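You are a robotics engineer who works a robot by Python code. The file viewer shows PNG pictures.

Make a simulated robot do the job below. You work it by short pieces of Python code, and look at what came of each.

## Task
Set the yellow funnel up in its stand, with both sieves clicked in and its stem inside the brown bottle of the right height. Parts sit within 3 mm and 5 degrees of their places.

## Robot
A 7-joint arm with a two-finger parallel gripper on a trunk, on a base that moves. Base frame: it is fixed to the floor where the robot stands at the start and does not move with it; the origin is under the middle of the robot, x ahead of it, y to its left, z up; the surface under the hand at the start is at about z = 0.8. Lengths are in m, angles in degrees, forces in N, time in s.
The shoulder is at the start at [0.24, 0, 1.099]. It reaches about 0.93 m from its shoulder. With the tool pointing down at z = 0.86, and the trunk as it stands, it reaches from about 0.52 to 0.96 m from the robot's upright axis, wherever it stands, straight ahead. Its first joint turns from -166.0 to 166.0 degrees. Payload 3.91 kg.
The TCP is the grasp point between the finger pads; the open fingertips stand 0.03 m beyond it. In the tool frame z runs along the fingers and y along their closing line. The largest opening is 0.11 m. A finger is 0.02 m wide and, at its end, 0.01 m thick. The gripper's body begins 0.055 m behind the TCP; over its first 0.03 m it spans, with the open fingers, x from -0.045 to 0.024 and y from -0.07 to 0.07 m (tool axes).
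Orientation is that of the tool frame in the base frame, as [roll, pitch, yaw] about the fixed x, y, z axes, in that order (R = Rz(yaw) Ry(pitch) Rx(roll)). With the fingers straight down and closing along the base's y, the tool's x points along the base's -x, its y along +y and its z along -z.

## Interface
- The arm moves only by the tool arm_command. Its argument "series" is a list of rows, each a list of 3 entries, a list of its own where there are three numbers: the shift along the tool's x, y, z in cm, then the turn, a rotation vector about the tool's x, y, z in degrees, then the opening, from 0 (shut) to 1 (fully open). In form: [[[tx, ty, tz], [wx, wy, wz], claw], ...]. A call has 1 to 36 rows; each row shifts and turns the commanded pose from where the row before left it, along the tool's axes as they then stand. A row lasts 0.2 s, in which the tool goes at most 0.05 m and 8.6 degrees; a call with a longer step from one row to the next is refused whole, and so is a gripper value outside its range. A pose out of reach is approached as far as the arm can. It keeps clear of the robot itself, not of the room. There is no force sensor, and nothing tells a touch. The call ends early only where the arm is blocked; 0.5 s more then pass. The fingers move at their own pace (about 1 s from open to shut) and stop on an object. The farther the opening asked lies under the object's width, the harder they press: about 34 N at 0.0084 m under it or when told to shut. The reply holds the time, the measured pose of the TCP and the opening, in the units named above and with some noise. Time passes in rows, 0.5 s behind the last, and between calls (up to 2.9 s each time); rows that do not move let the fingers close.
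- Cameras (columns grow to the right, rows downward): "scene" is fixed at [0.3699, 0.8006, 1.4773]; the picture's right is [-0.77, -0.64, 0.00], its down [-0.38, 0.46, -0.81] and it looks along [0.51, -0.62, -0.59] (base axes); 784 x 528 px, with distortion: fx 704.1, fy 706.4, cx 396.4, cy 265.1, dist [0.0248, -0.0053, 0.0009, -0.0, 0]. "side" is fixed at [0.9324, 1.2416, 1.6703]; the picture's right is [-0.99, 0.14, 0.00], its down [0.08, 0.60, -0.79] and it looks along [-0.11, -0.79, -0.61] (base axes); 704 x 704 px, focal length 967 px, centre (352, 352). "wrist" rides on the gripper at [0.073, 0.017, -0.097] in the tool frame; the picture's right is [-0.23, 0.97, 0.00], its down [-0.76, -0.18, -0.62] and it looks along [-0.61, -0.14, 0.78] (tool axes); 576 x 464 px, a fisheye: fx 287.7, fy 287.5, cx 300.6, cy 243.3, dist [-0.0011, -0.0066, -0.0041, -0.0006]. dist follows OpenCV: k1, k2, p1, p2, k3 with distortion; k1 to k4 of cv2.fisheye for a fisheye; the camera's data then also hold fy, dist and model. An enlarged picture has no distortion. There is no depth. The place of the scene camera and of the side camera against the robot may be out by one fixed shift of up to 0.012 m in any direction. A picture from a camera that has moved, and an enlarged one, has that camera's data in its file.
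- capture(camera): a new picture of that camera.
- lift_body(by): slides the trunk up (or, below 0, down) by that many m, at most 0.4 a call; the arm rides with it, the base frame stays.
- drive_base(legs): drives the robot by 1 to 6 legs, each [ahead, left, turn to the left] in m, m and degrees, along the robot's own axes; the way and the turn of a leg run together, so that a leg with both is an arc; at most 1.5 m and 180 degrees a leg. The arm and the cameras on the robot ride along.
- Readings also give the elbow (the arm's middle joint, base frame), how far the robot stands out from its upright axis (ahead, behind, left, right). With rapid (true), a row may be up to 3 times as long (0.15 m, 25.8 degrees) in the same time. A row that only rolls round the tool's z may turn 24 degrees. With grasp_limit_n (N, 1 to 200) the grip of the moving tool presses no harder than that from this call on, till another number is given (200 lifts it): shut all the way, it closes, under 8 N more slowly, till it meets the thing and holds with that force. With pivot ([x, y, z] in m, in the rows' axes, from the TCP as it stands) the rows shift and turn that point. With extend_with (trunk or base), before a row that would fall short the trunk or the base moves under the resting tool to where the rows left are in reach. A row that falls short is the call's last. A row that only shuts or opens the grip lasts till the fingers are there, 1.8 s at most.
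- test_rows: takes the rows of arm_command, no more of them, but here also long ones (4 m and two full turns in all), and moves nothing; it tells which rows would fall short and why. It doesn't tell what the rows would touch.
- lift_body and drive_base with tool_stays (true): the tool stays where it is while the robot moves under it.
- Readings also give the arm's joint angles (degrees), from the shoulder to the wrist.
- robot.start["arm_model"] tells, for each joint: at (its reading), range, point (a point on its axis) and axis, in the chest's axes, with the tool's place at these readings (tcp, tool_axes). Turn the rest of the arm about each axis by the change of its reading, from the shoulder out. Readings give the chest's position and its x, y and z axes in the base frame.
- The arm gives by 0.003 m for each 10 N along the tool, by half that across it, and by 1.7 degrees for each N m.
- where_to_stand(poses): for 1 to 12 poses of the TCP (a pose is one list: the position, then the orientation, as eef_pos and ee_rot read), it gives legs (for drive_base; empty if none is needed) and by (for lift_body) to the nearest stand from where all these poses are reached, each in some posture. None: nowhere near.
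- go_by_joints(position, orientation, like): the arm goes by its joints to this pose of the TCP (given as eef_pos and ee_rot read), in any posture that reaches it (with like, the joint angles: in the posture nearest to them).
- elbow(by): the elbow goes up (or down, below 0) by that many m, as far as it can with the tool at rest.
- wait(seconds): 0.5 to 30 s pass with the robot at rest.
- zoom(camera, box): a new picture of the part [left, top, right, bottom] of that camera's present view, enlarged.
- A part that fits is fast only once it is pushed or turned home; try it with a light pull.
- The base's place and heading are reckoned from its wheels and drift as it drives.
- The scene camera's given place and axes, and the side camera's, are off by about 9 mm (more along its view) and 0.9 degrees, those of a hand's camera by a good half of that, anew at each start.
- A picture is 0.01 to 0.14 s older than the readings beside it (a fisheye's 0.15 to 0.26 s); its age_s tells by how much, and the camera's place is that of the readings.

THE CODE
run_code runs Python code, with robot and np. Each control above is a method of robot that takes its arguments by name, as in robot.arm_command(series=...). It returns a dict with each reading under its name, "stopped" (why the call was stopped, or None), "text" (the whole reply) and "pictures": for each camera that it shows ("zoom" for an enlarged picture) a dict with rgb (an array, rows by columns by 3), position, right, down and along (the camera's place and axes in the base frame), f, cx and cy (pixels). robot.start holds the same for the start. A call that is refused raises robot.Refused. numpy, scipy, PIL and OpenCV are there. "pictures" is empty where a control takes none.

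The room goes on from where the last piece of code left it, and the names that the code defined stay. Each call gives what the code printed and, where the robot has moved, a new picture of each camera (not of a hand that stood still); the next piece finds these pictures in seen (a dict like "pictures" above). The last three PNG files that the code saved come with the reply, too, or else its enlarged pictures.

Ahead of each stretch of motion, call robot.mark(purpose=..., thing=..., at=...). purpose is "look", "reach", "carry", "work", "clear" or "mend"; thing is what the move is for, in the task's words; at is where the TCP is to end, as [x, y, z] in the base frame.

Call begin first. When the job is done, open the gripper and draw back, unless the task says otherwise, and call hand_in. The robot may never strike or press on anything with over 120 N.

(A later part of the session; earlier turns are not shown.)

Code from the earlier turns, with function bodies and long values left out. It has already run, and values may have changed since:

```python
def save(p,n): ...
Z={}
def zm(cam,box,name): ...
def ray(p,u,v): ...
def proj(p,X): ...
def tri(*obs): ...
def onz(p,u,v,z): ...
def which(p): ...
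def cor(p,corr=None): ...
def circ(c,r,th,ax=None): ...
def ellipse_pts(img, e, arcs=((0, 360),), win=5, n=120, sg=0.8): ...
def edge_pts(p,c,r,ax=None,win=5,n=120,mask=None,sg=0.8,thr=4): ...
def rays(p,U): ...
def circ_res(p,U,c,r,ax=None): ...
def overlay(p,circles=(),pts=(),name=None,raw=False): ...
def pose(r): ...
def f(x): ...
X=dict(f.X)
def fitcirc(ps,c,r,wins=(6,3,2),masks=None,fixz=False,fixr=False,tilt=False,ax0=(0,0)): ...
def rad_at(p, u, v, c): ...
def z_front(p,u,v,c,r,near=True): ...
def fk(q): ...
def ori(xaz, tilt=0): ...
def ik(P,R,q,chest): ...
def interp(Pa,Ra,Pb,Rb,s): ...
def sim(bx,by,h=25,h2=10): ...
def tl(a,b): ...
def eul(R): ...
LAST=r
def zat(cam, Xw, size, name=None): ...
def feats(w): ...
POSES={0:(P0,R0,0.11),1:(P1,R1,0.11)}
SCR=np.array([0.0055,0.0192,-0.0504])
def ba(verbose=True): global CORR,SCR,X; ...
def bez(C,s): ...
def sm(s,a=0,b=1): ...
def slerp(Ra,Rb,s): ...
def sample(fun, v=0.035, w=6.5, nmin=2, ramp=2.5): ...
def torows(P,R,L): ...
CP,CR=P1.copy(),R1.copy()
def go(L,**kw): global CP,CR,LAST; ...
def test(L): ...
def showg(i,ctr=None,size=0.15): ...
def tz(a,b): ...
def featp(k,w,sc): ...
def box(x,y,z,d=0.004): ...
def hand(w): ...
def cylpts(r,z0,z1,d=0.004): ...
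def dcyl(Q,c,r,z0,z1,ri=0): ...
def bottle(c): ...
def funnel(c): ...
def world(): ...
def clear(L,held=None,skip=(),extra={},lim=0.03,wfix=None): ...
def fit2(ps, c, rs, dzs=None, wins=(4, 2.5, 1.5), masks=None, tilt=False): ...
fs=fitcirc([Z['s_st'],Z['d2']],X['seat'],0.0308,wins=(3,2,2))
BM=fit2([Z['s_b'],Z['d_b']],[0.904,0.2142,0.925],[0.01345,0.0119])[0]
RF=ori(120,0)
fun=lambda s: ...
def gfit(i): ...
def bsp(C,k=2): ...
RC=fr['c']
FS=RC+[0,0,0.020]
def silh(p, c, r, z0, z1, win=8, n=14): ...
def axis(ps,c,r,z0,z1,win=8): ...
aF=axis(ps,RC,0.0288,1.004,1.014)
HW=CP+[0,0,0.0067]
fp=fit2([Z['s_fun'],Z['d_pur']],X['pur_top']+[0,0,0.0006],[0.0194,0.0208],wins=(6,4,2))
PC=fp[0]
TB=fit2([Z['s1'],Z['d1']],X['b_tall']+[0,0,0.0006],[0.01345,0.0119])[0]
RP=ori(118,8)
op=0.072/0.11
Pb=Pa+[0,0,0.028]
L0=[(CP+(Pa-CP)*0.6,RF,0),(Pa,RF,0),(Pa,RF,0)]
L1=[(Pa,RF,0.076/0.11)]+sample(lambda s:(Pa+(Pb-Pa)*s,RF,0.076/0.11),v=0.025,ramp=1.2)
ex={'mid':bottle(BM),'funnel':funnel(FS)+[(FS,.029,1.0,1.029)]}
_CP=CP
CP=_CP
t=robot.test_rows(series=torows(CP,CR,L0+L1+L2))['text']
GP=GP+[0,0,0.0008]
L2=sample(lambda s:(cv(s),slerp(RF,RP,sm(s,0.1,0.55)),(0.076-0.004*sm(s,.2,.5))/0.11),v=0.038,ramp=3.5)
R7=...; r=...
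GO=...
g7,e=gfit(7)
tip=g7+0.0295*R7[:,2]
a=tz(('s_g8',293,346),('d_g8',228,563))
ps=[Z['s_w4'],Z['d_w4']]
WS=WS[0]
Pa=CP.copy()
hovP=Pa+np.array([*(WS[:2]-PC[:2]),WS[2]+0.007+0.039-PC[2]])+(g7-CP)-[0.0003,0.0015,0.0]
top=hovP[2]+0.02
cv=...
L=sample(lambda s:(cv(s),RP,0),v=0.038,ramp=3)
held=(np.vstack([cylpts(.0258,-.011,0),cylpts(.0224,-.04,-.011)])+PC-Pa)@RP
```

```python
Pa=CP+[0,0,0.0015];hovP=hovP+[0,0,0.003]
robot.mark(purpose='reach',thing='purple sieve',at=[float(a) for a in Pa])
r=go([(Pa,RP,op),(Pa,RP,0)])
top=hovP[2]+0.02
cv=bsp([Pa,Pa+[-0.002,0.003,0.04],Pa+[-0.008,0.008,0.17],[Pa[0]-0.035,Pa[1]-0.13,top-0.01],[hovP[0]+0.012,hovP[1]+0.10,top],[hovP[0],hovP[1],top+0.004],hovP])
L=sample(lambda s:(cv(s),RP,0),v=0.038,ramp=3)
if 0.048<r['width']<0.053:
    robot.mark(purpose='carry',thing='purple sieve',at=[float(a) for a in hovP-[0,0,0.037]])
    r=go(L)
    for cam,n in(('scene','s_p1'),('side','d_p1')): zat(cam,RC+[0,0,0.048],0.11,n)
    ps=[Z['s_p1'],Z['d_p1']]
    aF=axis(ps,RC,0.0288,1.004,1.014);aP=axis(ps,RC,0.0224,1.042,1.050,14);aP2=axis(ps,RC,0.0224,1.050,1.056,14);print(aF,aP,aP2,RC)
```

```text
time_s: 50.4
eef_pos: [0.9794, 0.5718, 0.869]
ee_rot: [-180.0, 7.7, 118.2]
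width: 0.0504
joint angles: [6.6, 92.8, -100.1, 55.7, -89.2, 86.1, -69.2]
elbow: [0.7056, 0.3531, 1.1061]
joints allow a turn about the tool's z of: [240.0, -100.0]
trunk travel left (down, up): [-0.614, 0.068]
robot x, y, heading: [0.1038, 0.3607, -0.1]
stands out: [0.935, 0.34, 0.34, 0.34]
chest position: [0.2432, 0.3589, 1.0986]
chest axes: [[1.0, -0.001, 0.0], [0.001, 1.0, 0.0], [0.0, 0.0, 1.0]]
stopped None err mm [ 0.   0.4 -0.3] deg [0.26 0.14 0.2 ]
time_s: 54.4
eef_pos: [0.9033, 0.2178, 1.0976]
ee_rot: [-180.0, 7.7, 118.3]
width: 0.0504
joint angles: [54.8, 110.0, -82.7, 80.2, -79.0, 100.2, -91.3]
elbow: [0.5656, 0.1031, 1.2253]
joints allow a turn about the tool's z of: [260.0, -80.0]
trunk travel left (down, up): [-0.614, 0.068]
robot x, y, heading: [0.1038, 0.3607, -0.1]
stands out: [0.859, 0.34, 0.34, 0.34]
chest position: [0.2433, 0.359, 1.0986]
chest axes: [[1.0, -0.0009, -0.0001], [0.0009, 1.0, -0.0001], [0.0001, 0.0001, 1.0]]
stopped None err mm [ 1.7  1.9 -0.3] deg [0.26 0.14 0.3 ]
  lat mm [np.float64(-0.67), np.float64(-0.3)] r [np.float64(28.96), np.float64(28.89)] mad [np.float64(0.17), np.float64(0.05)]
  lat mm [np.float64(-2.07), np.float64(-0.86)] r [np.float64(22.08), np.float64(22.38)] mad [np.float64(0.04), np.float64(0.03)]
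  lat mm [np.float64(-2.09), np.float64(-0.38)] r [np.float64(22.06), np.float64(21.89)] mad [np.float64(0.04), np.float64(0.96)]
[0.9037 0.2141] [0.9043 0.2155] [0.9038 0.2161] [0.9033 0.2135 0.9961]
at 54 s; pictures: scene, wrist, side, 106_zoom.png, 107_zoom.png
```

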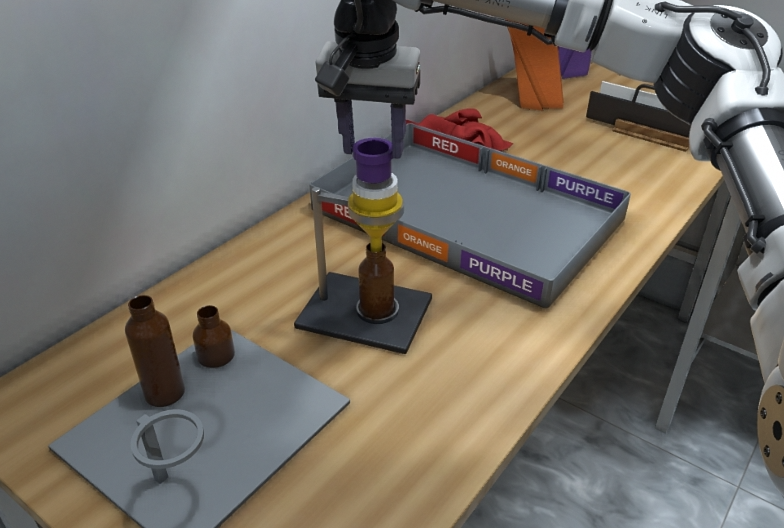

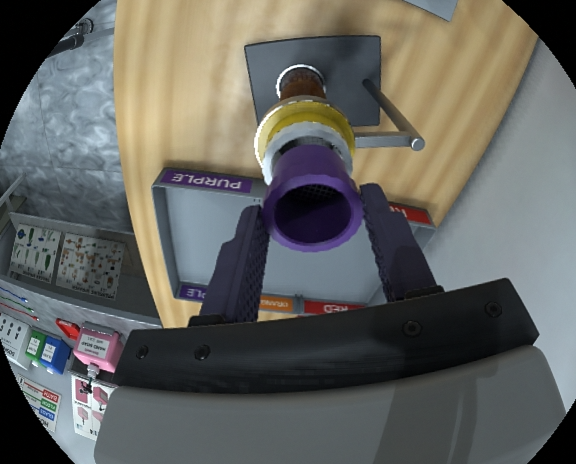

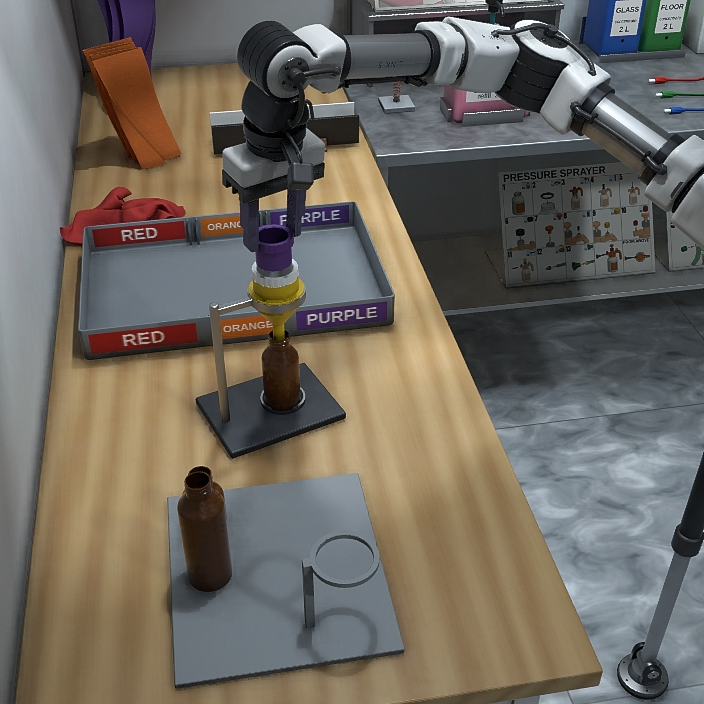

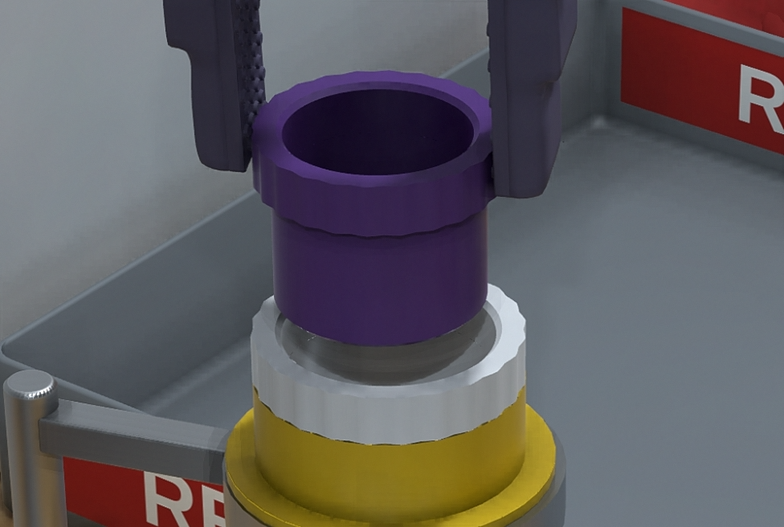

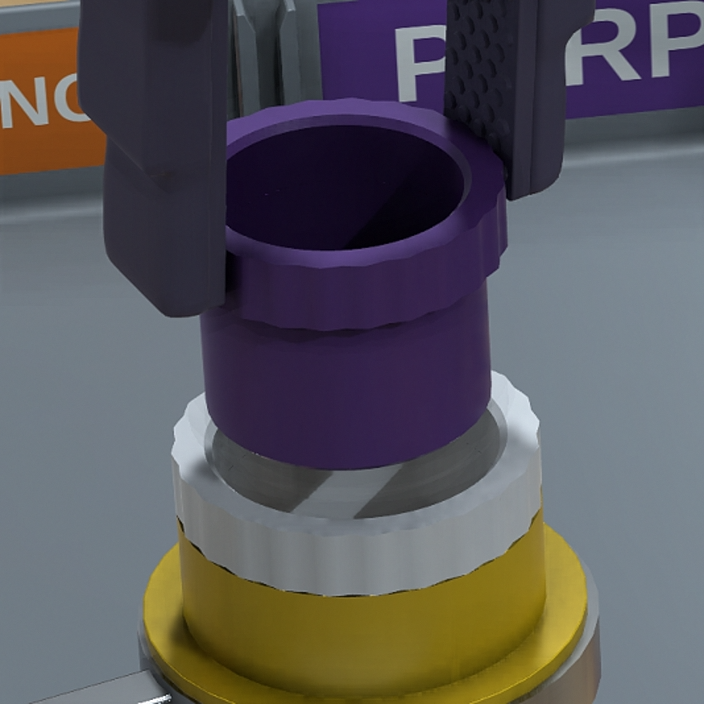

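```python
o=fit2(ps,[*aP,1.0765],[0.0194,0.0209],wins=(6,4,2),tilt=True);print(o)
print([rad_at(Z['s_p1'],*uv,aF) for uv in[(273.5,280),(488,280)]],[rad_at(Z['d_p1'],*uv,aF) for uv in[(204.5,380),(491,370)]])
print('flange bottom',z_front(Z['s_p1'],378,236,aP,0.0257),z_front(Z['d_p1'],350,331,aP,0.0257),'top',z_front(Z['d_p1'],350,267,aP,0.0257),'bottom',z_front(Z['s_p1'],380,346,aP,0.0223),z_front(Z['d_p1'],350,470,aP,0.0223))
print('white top',z_front(Z['d_p1'],360,536,aF,0.0288),z_front(Z['s_p1'],388,394,aF,0.0288),'white flange bottom',z_front(Z['d_p1'],362,597,aF,0.0288))
print('tip',tz(('s_p1',245,171),('d_p1',225,304)))
im=Z['s_p1']['rgb'];print(im[280,268:280,1],im[280,480:494,1])
```

```text
(array([0.9043, 0.2159, 1.0761]), array([0.1332, 0.015 ]), 0.077, 206)
[(0.0237, 1.041), (0.021, 1.0403)] [(0.0228, 1.0411), (0.0219, 1.0401)]
flange bottom 1.0648 1.0645 top 1.0757 bottom 1.0377 1.0377
white top 1.0288 1.0298 white flange bottom 1.0176
tip [0.9229 0.2357 1.0677]
[77 77 76 75 73 93 85 74 67 62 59 53] [ 46  47  50  52  55  60  70  90 105 106 106 105 107 105]
at 54 s; pictures: none, as the robot has not moved
```

```python
Pa=CP.copy();dxy=np.array([-0.0005,-0.0013]);HP=Pa+[dxy[0],dxy[1],-0.0357]
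robot.mark(purpose='work',thing='purple sieve',at=[float(a) for a in HP])
zs=[-0.002,-0.006,-0.010,-0.015,-0.021,-0.027,-0.032,-0.036,-0.039,-0.042,-0.042]
L=[(Pa+[dxy[0],dxy[1],z],RP,0) for z in zs]
r=go(L)
for cam,n in(('scene','s_p2'),('side','d_p2')): zat(cam,RC+[0,0,0.02],0.10,n)
ps=[Z['s_p2'],Z['d_p2']]
print(fit2(ps,[*aF,1.040],[0.0194,0.0209],wins=(8,5,3,2),tilt=True))
```

```text
time_s: 56.7
eef_pos: [0.9014, 0.2145, 1.061]
ee_rot: [179.9, 7.8, 118.2]
width: 0.0504
joint angles: [56.0, 107.4, -84.6, 83.5, -81.1, 97.2, -89.8]
elbow: [0.5635, 0.0958, 1.2091]
joints allow a turn about the tool's z of: [260.0, -80.0]
trunk travel left (down, up): [-0.614, 0.068]
robot x, y, heading: [0.1039, 0.3607, -0.1]
stands out: [0.857, 0.34, 0.34, 0.34]
chest position: [0.2412, 0.36, 1.0985]
chest axes: [[1.0, -0.001, 0.0009], [0.001, 1.0, -0.0001], [-0.0009, 0.0001, 1.0]]
stopped None err mm [ 0.3 -0.1  5.1] deg [0.22 0.01 0.21]
(array([0.9035, 0.2126, 1.039 ]), array([1.098 , 1.1501]), 0.091, 180)
at 57 s; pictures: scene, wrist, side, 110_zoom.png, 111_zoom.png
```

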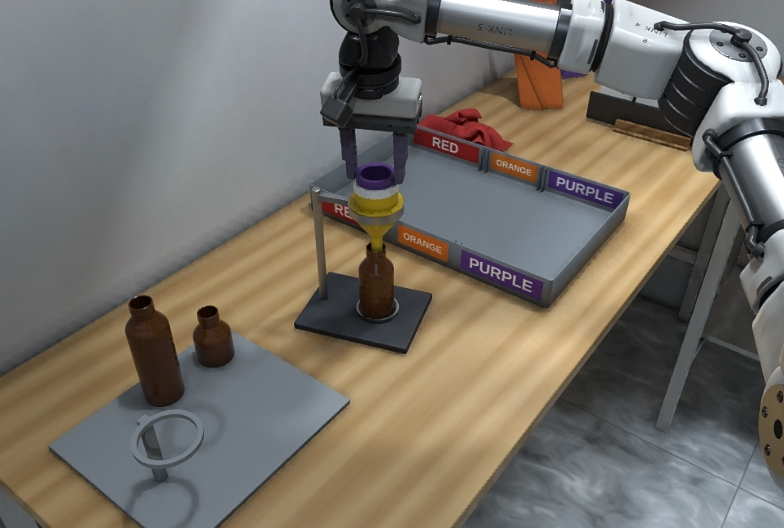

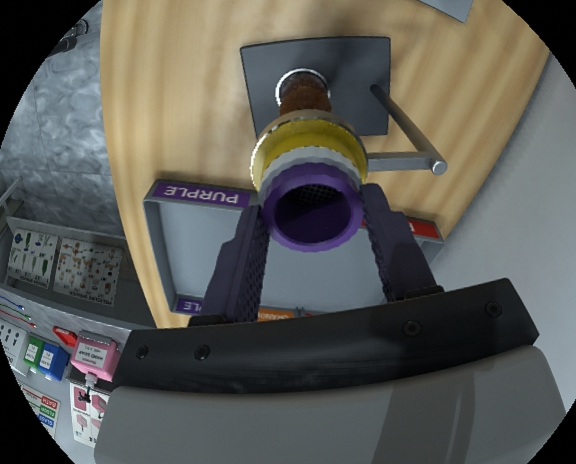

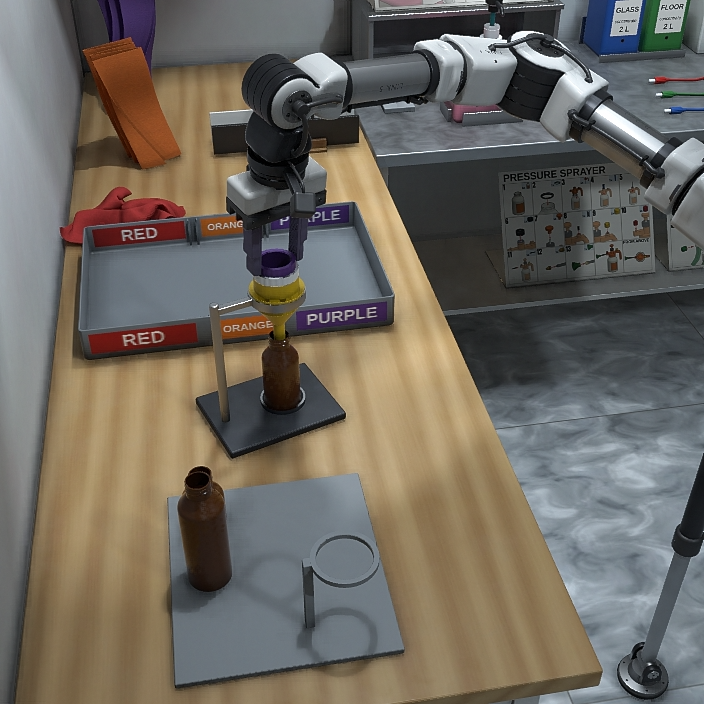

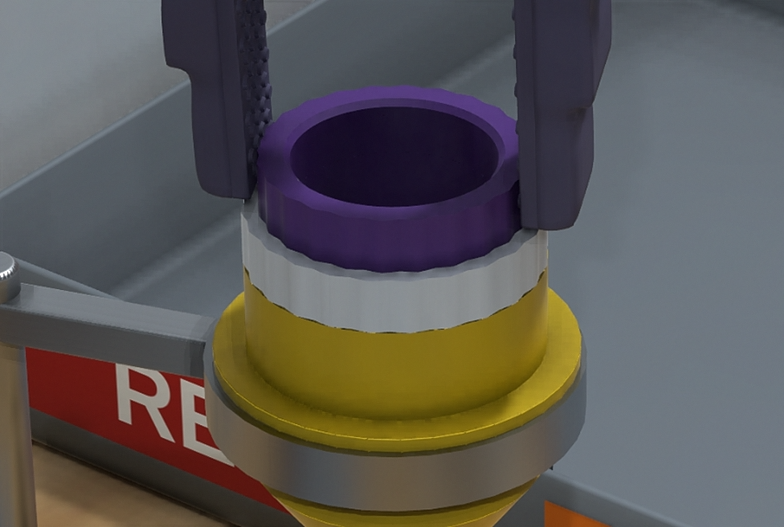

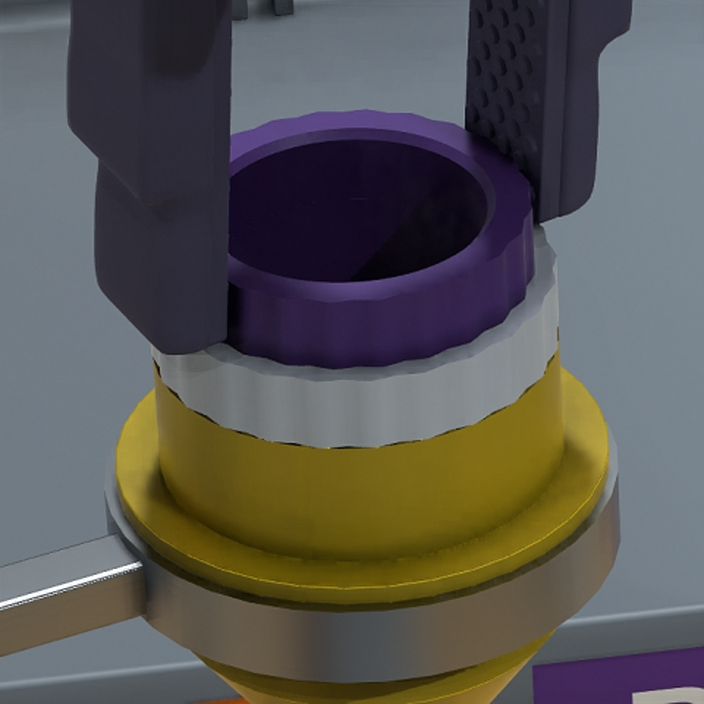

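```python
Pa=CP.copy();HP=Pa+[0,0,0.0063]
robot.mark(purpose='work',thing='purple sieve',at=[float(a) for a in HP+[0,0,0.004]])
r=go([(Pa+[0,0,z],RP,0) for z in(0.004,0.008,0.0105)])
for cam,n in(('scene','s_p3'),('side','d_p3')): zat(cam,RC+[0,0,0.02],0.10,n)
```

```text
time_s: 57.6
eef_pos: [0.9022, 0.2135, 1.0653]
ee_rot: [-179.8, 7.6, 118.2]
width: 0.0504
joint angles: [55.9, 107.7, -84.4, 83.1, -80.6, 97.6, -90.1]
elbow: [0.5636, 0.0924, 1.2112]
joints allow a turn about the tool's z of: [260.0, -80.0]
trunk travel left (down, up): [-0.614, 0.068]
robot x, y, heading: [0.1038, 0.3607, -0.1]
stands out: [0.857, 0.34, 0.34, 0.34]
chest position: [0.2425, 0.3581, 1.098]
chest axes: [[1.0, -0.0009, 0.0], [0.0009, 1.0, 0.0], [0.0, 0.0, 1.0]]
stopped None err mm [ 1.1 -1.1 -1.1] deg [0.26 0.36 0.17]
at 58 s; pictures: scene, wrist, side, 114_zoom.png, 115_zoom.png
```

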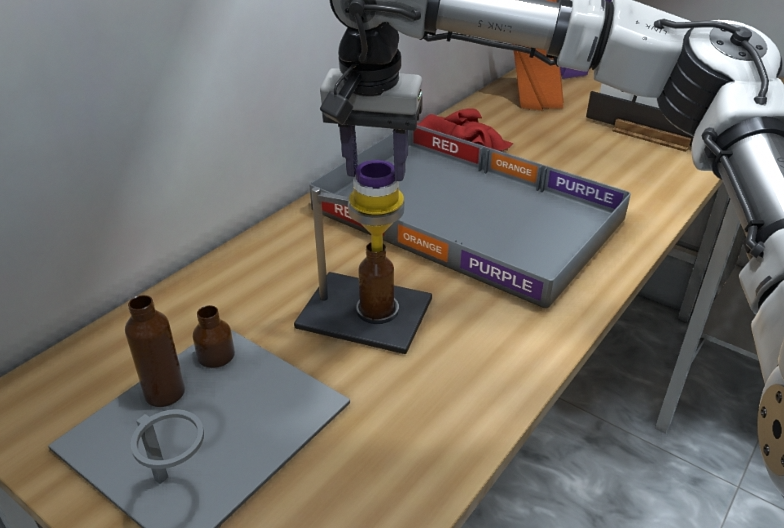

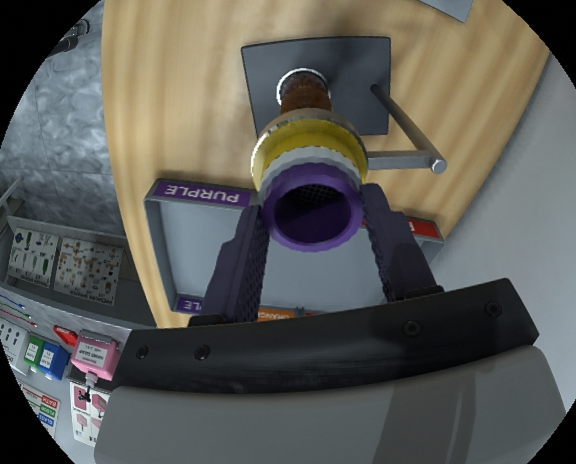

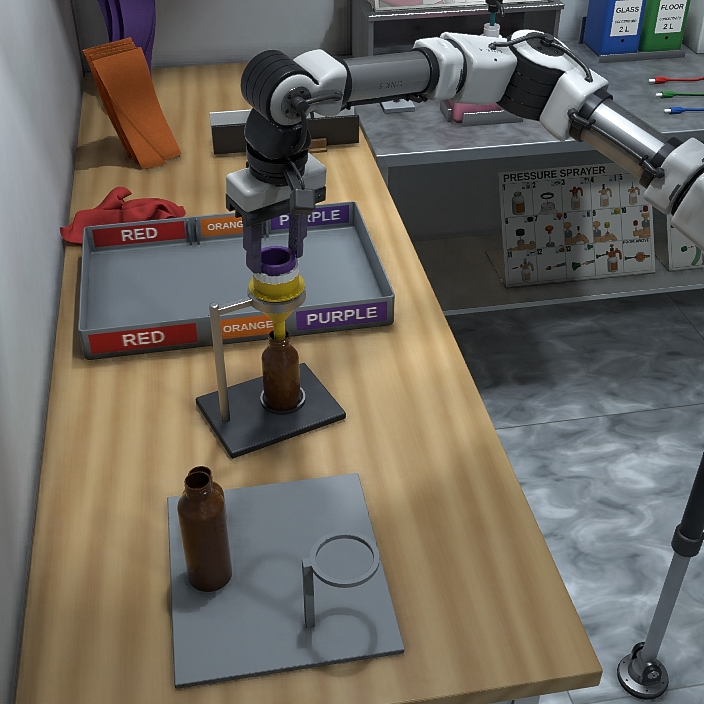

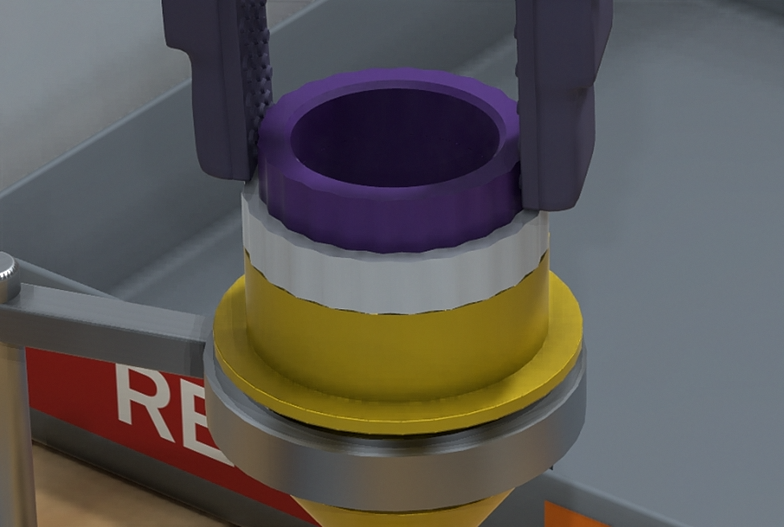

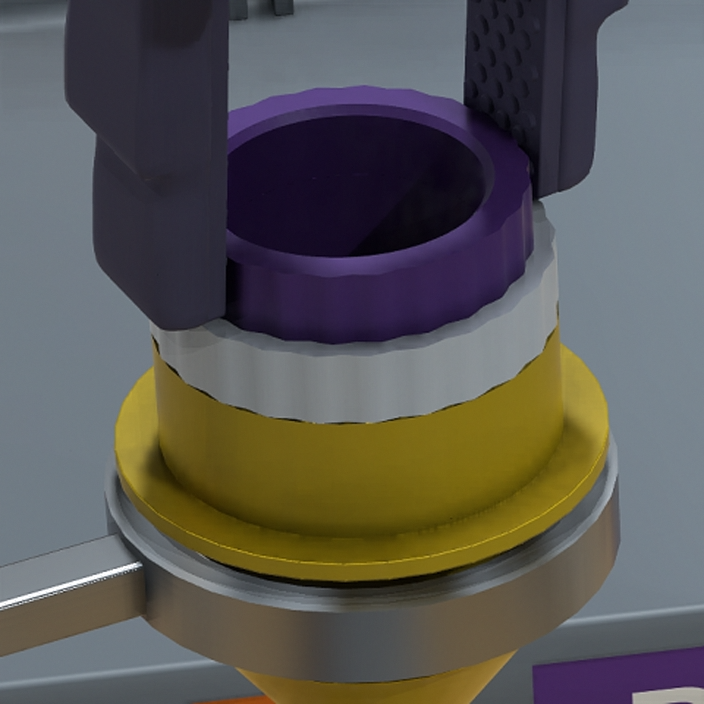

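```python
Pa=HP+[0,0.0003,-0.0008]
robot.mark(purpose='work',thing='purple sieve',at=[float(a) for a in Pa])
r=go([(CP+(Pa-CP)*0.6,RP,0),(Pa,RP,0)])
Pb=Pa+[-0.07,0.0,0.085]
robot.mark(purpose='clear',thing='purple sieve',at=[float(a) for a in Pb])
L=[(Pa,RP,0.085/0.11)]+sample(lambda s:(bez([Pa,Pa+[0,0,0.06],Pa+[0,0,0.075],Pb],s),RP,(0.085+0.025*sm(s,.3,.9))/0.11),v=0.03,ramp=2)
print(robot.test_rows(series=torows(CP,CR,L))['text'])
r=go(L)
for cam,n in(('scene','s_e'),('side','d_e')): zat(cam,RC+[0,0,-0.07],0.26,n)
for cam,n in(('scene','s_e2'),('side','d_e2')): zat(cam,RC+[0,0,0.0],0.12,n)
for cam,n in(('scene','s_e3'),('side','d_e3')): zat(cam,RC+[0,0,-0.125],0.15,n)
ps=[Z['s_e2'],Z['d_e2']]
aF=axis(ps,RC,0.0288,1.004,1.014);print('funnel',aF,'ring',fitcirc(ps,RC,0.0369,wins=(2,2),fixr=True)['c'])
print('purple',fit2(ps,[*aF,1.040],[0.0194,0.0209],wins=(4,3,2),tilt=True))
ps=[Z['s_e3'],Z['d_e3']]
print('bottle low',axis(ps,fs['c'],0.025,0.835,0.855),'high',axis(ps,fs['c'],0.025,0.865,0.885),'seat',fs['c'])
for n in('s_e','d_e','d_e2'): save(Z[n],n+'.png')
```

```text
time_s: 58.4
eef_pos: [0.9013, 0.2154, 1.0631]
ee_rot: [-179.9, 7.8, 118.3]
width: 0.0504
joint angles: [56.0, 107.5, -84.6, 83.6, -80.9, 97.3, -89.8]
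elbow: [0.5633, 0.0938, 1.2111]
joints allow a turn about the tool's z of: [260.0, -80.0]
trunk travel left (down, up): [-0.614, 0.068]
robot x, y, heading: [0.1038, 0.3607, -0.1]
stands out: [0.857, 0.34, 0.34, 0.34]
chest position: [0.2424, 0.3581, 1.0982]
chest axes: [[1.0, -0.001, 0.0002], [0.001, 1.0, 0.0], [-0.0002, 0.0, 1.0]]
stopped None err mm [0.2 0.5 1.7] deg [0.13 0.18 0.29]
every row is in reach
time_s: 60.8
eef_pos: [0.8323, 0.2157, 1.1447]
ee_rot: [180.0, 7.7, 118.0]
width: 0.1093
joint angles: [65.1, 113.8, -75.0, 92.0, -72.9, 103.4, -87.0]
elbow: [0.5086, 0.0784, 1.2546]
joints allow a turn about the tool's z of: [260.0, -80.0]
trunk travel left (down, up): [-0.614, 0.068]
robot x, y, heading: [0.1039, 0.3607, -0.1]
stands out: [0.797, 0.34, 0.34, 0.355]
chest position: [0.2425, 0.3581, 1.0981]
chest axes: [[1.0, -0.0009, 0.0001], [0.0009, 1.0, 0.0], [-0.0001, 0.0, 1.0]]
stopped None err mm [ 1.2  0.8 -1.7] deg [0.26 0.14 0.  ]
  lat mm [np.float64(0.29), np.float64(0.56)] r [np.float64(28.87), np.float64(28.89)] mad [np.float64(0.09), np.float64(0.05)]
funnel [0.9028 0.2136] ring [0.9032 0.2134 0.996 ]
purple (array([0.9028, 0.2136, 1.0401]), array([0.165 , 0.0746]), 0.099, 236)
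  lat mm [np.float64(-0.99), np.float64(-0.46)] r [np.float64(24.85), np.float64(24.92)] mad [np.float64(0.03), np.float64(0.07)]
  lat mm [np.float64(-1.03), np.float64(-0.35)] r [np.float64(24.86), np.float64(24.92)] mad [np.float64(0.03), np.float64(0.04)]
bottle low [0.9043 0.2137] high [0.9042 0.2139] seat [0.9038 0.2128 0.8201]
at 61 s; pictures: scene, wrist, side, s_e.png, d_e.png, d_e2.png
```

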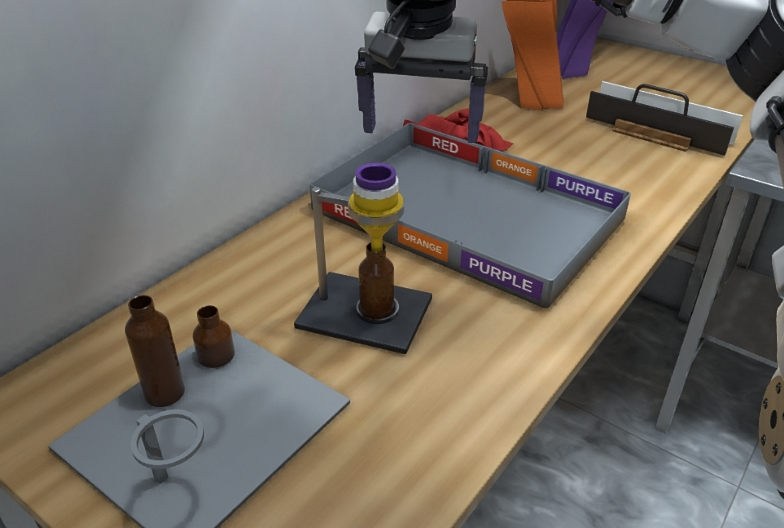

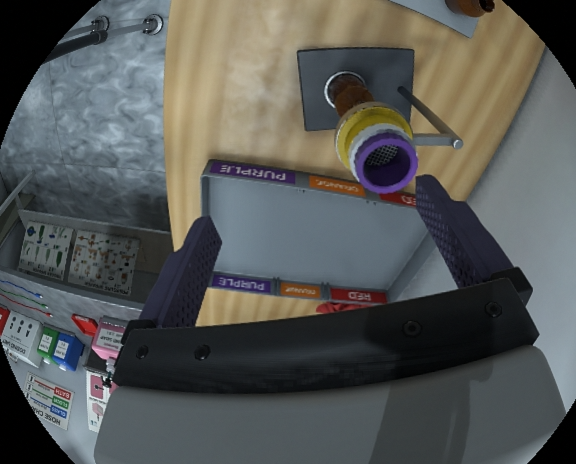

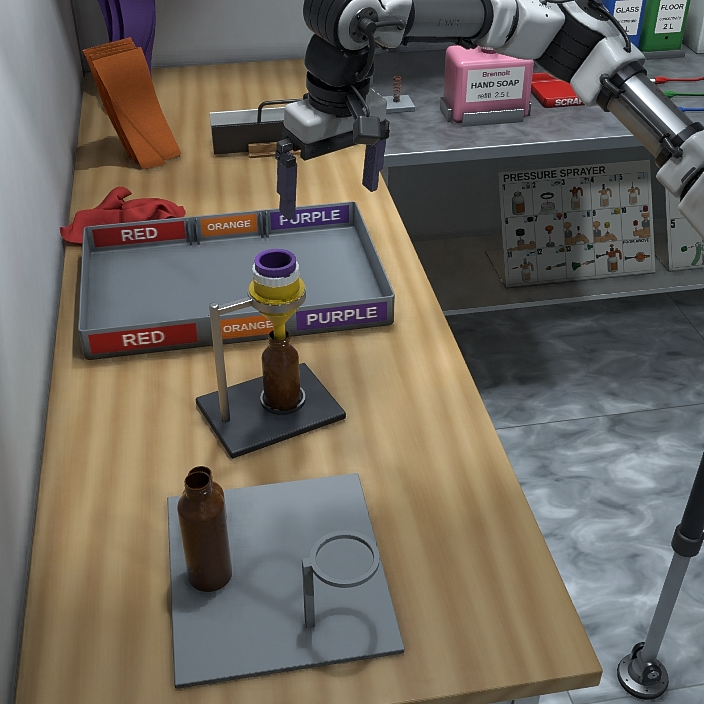

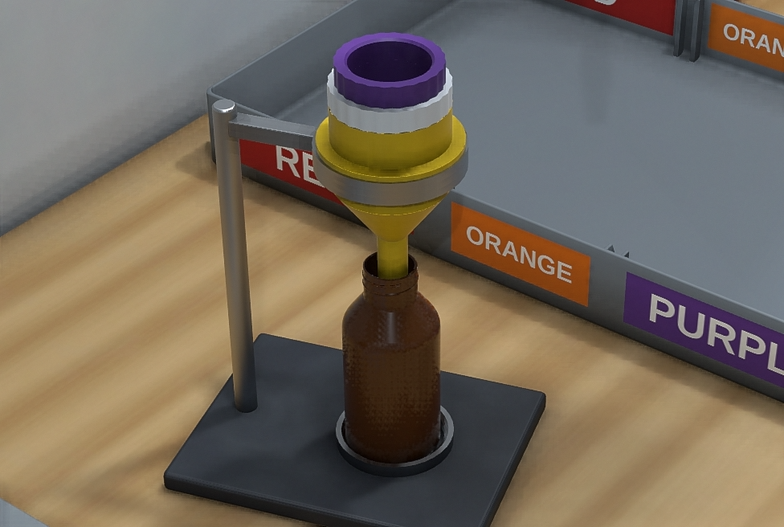

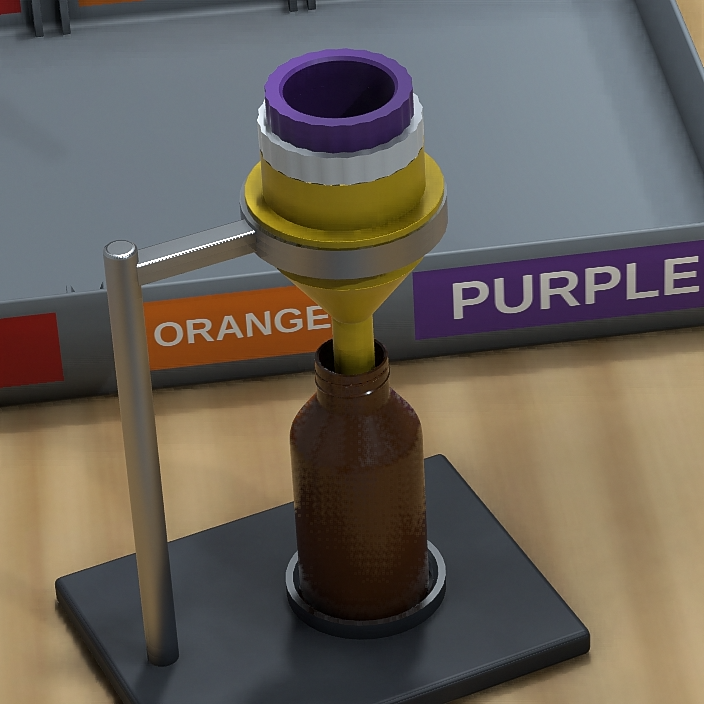

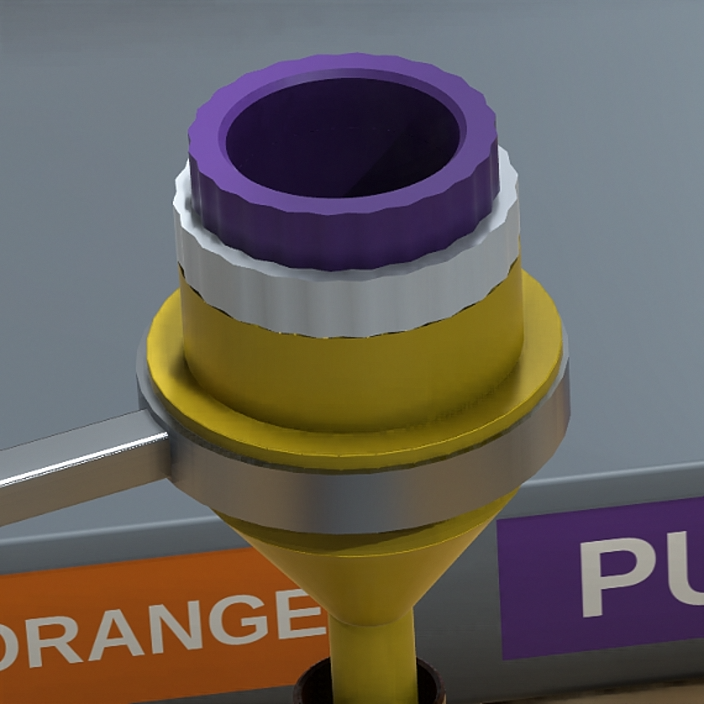

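Request:
hand_in()

```text
Handed in.
```

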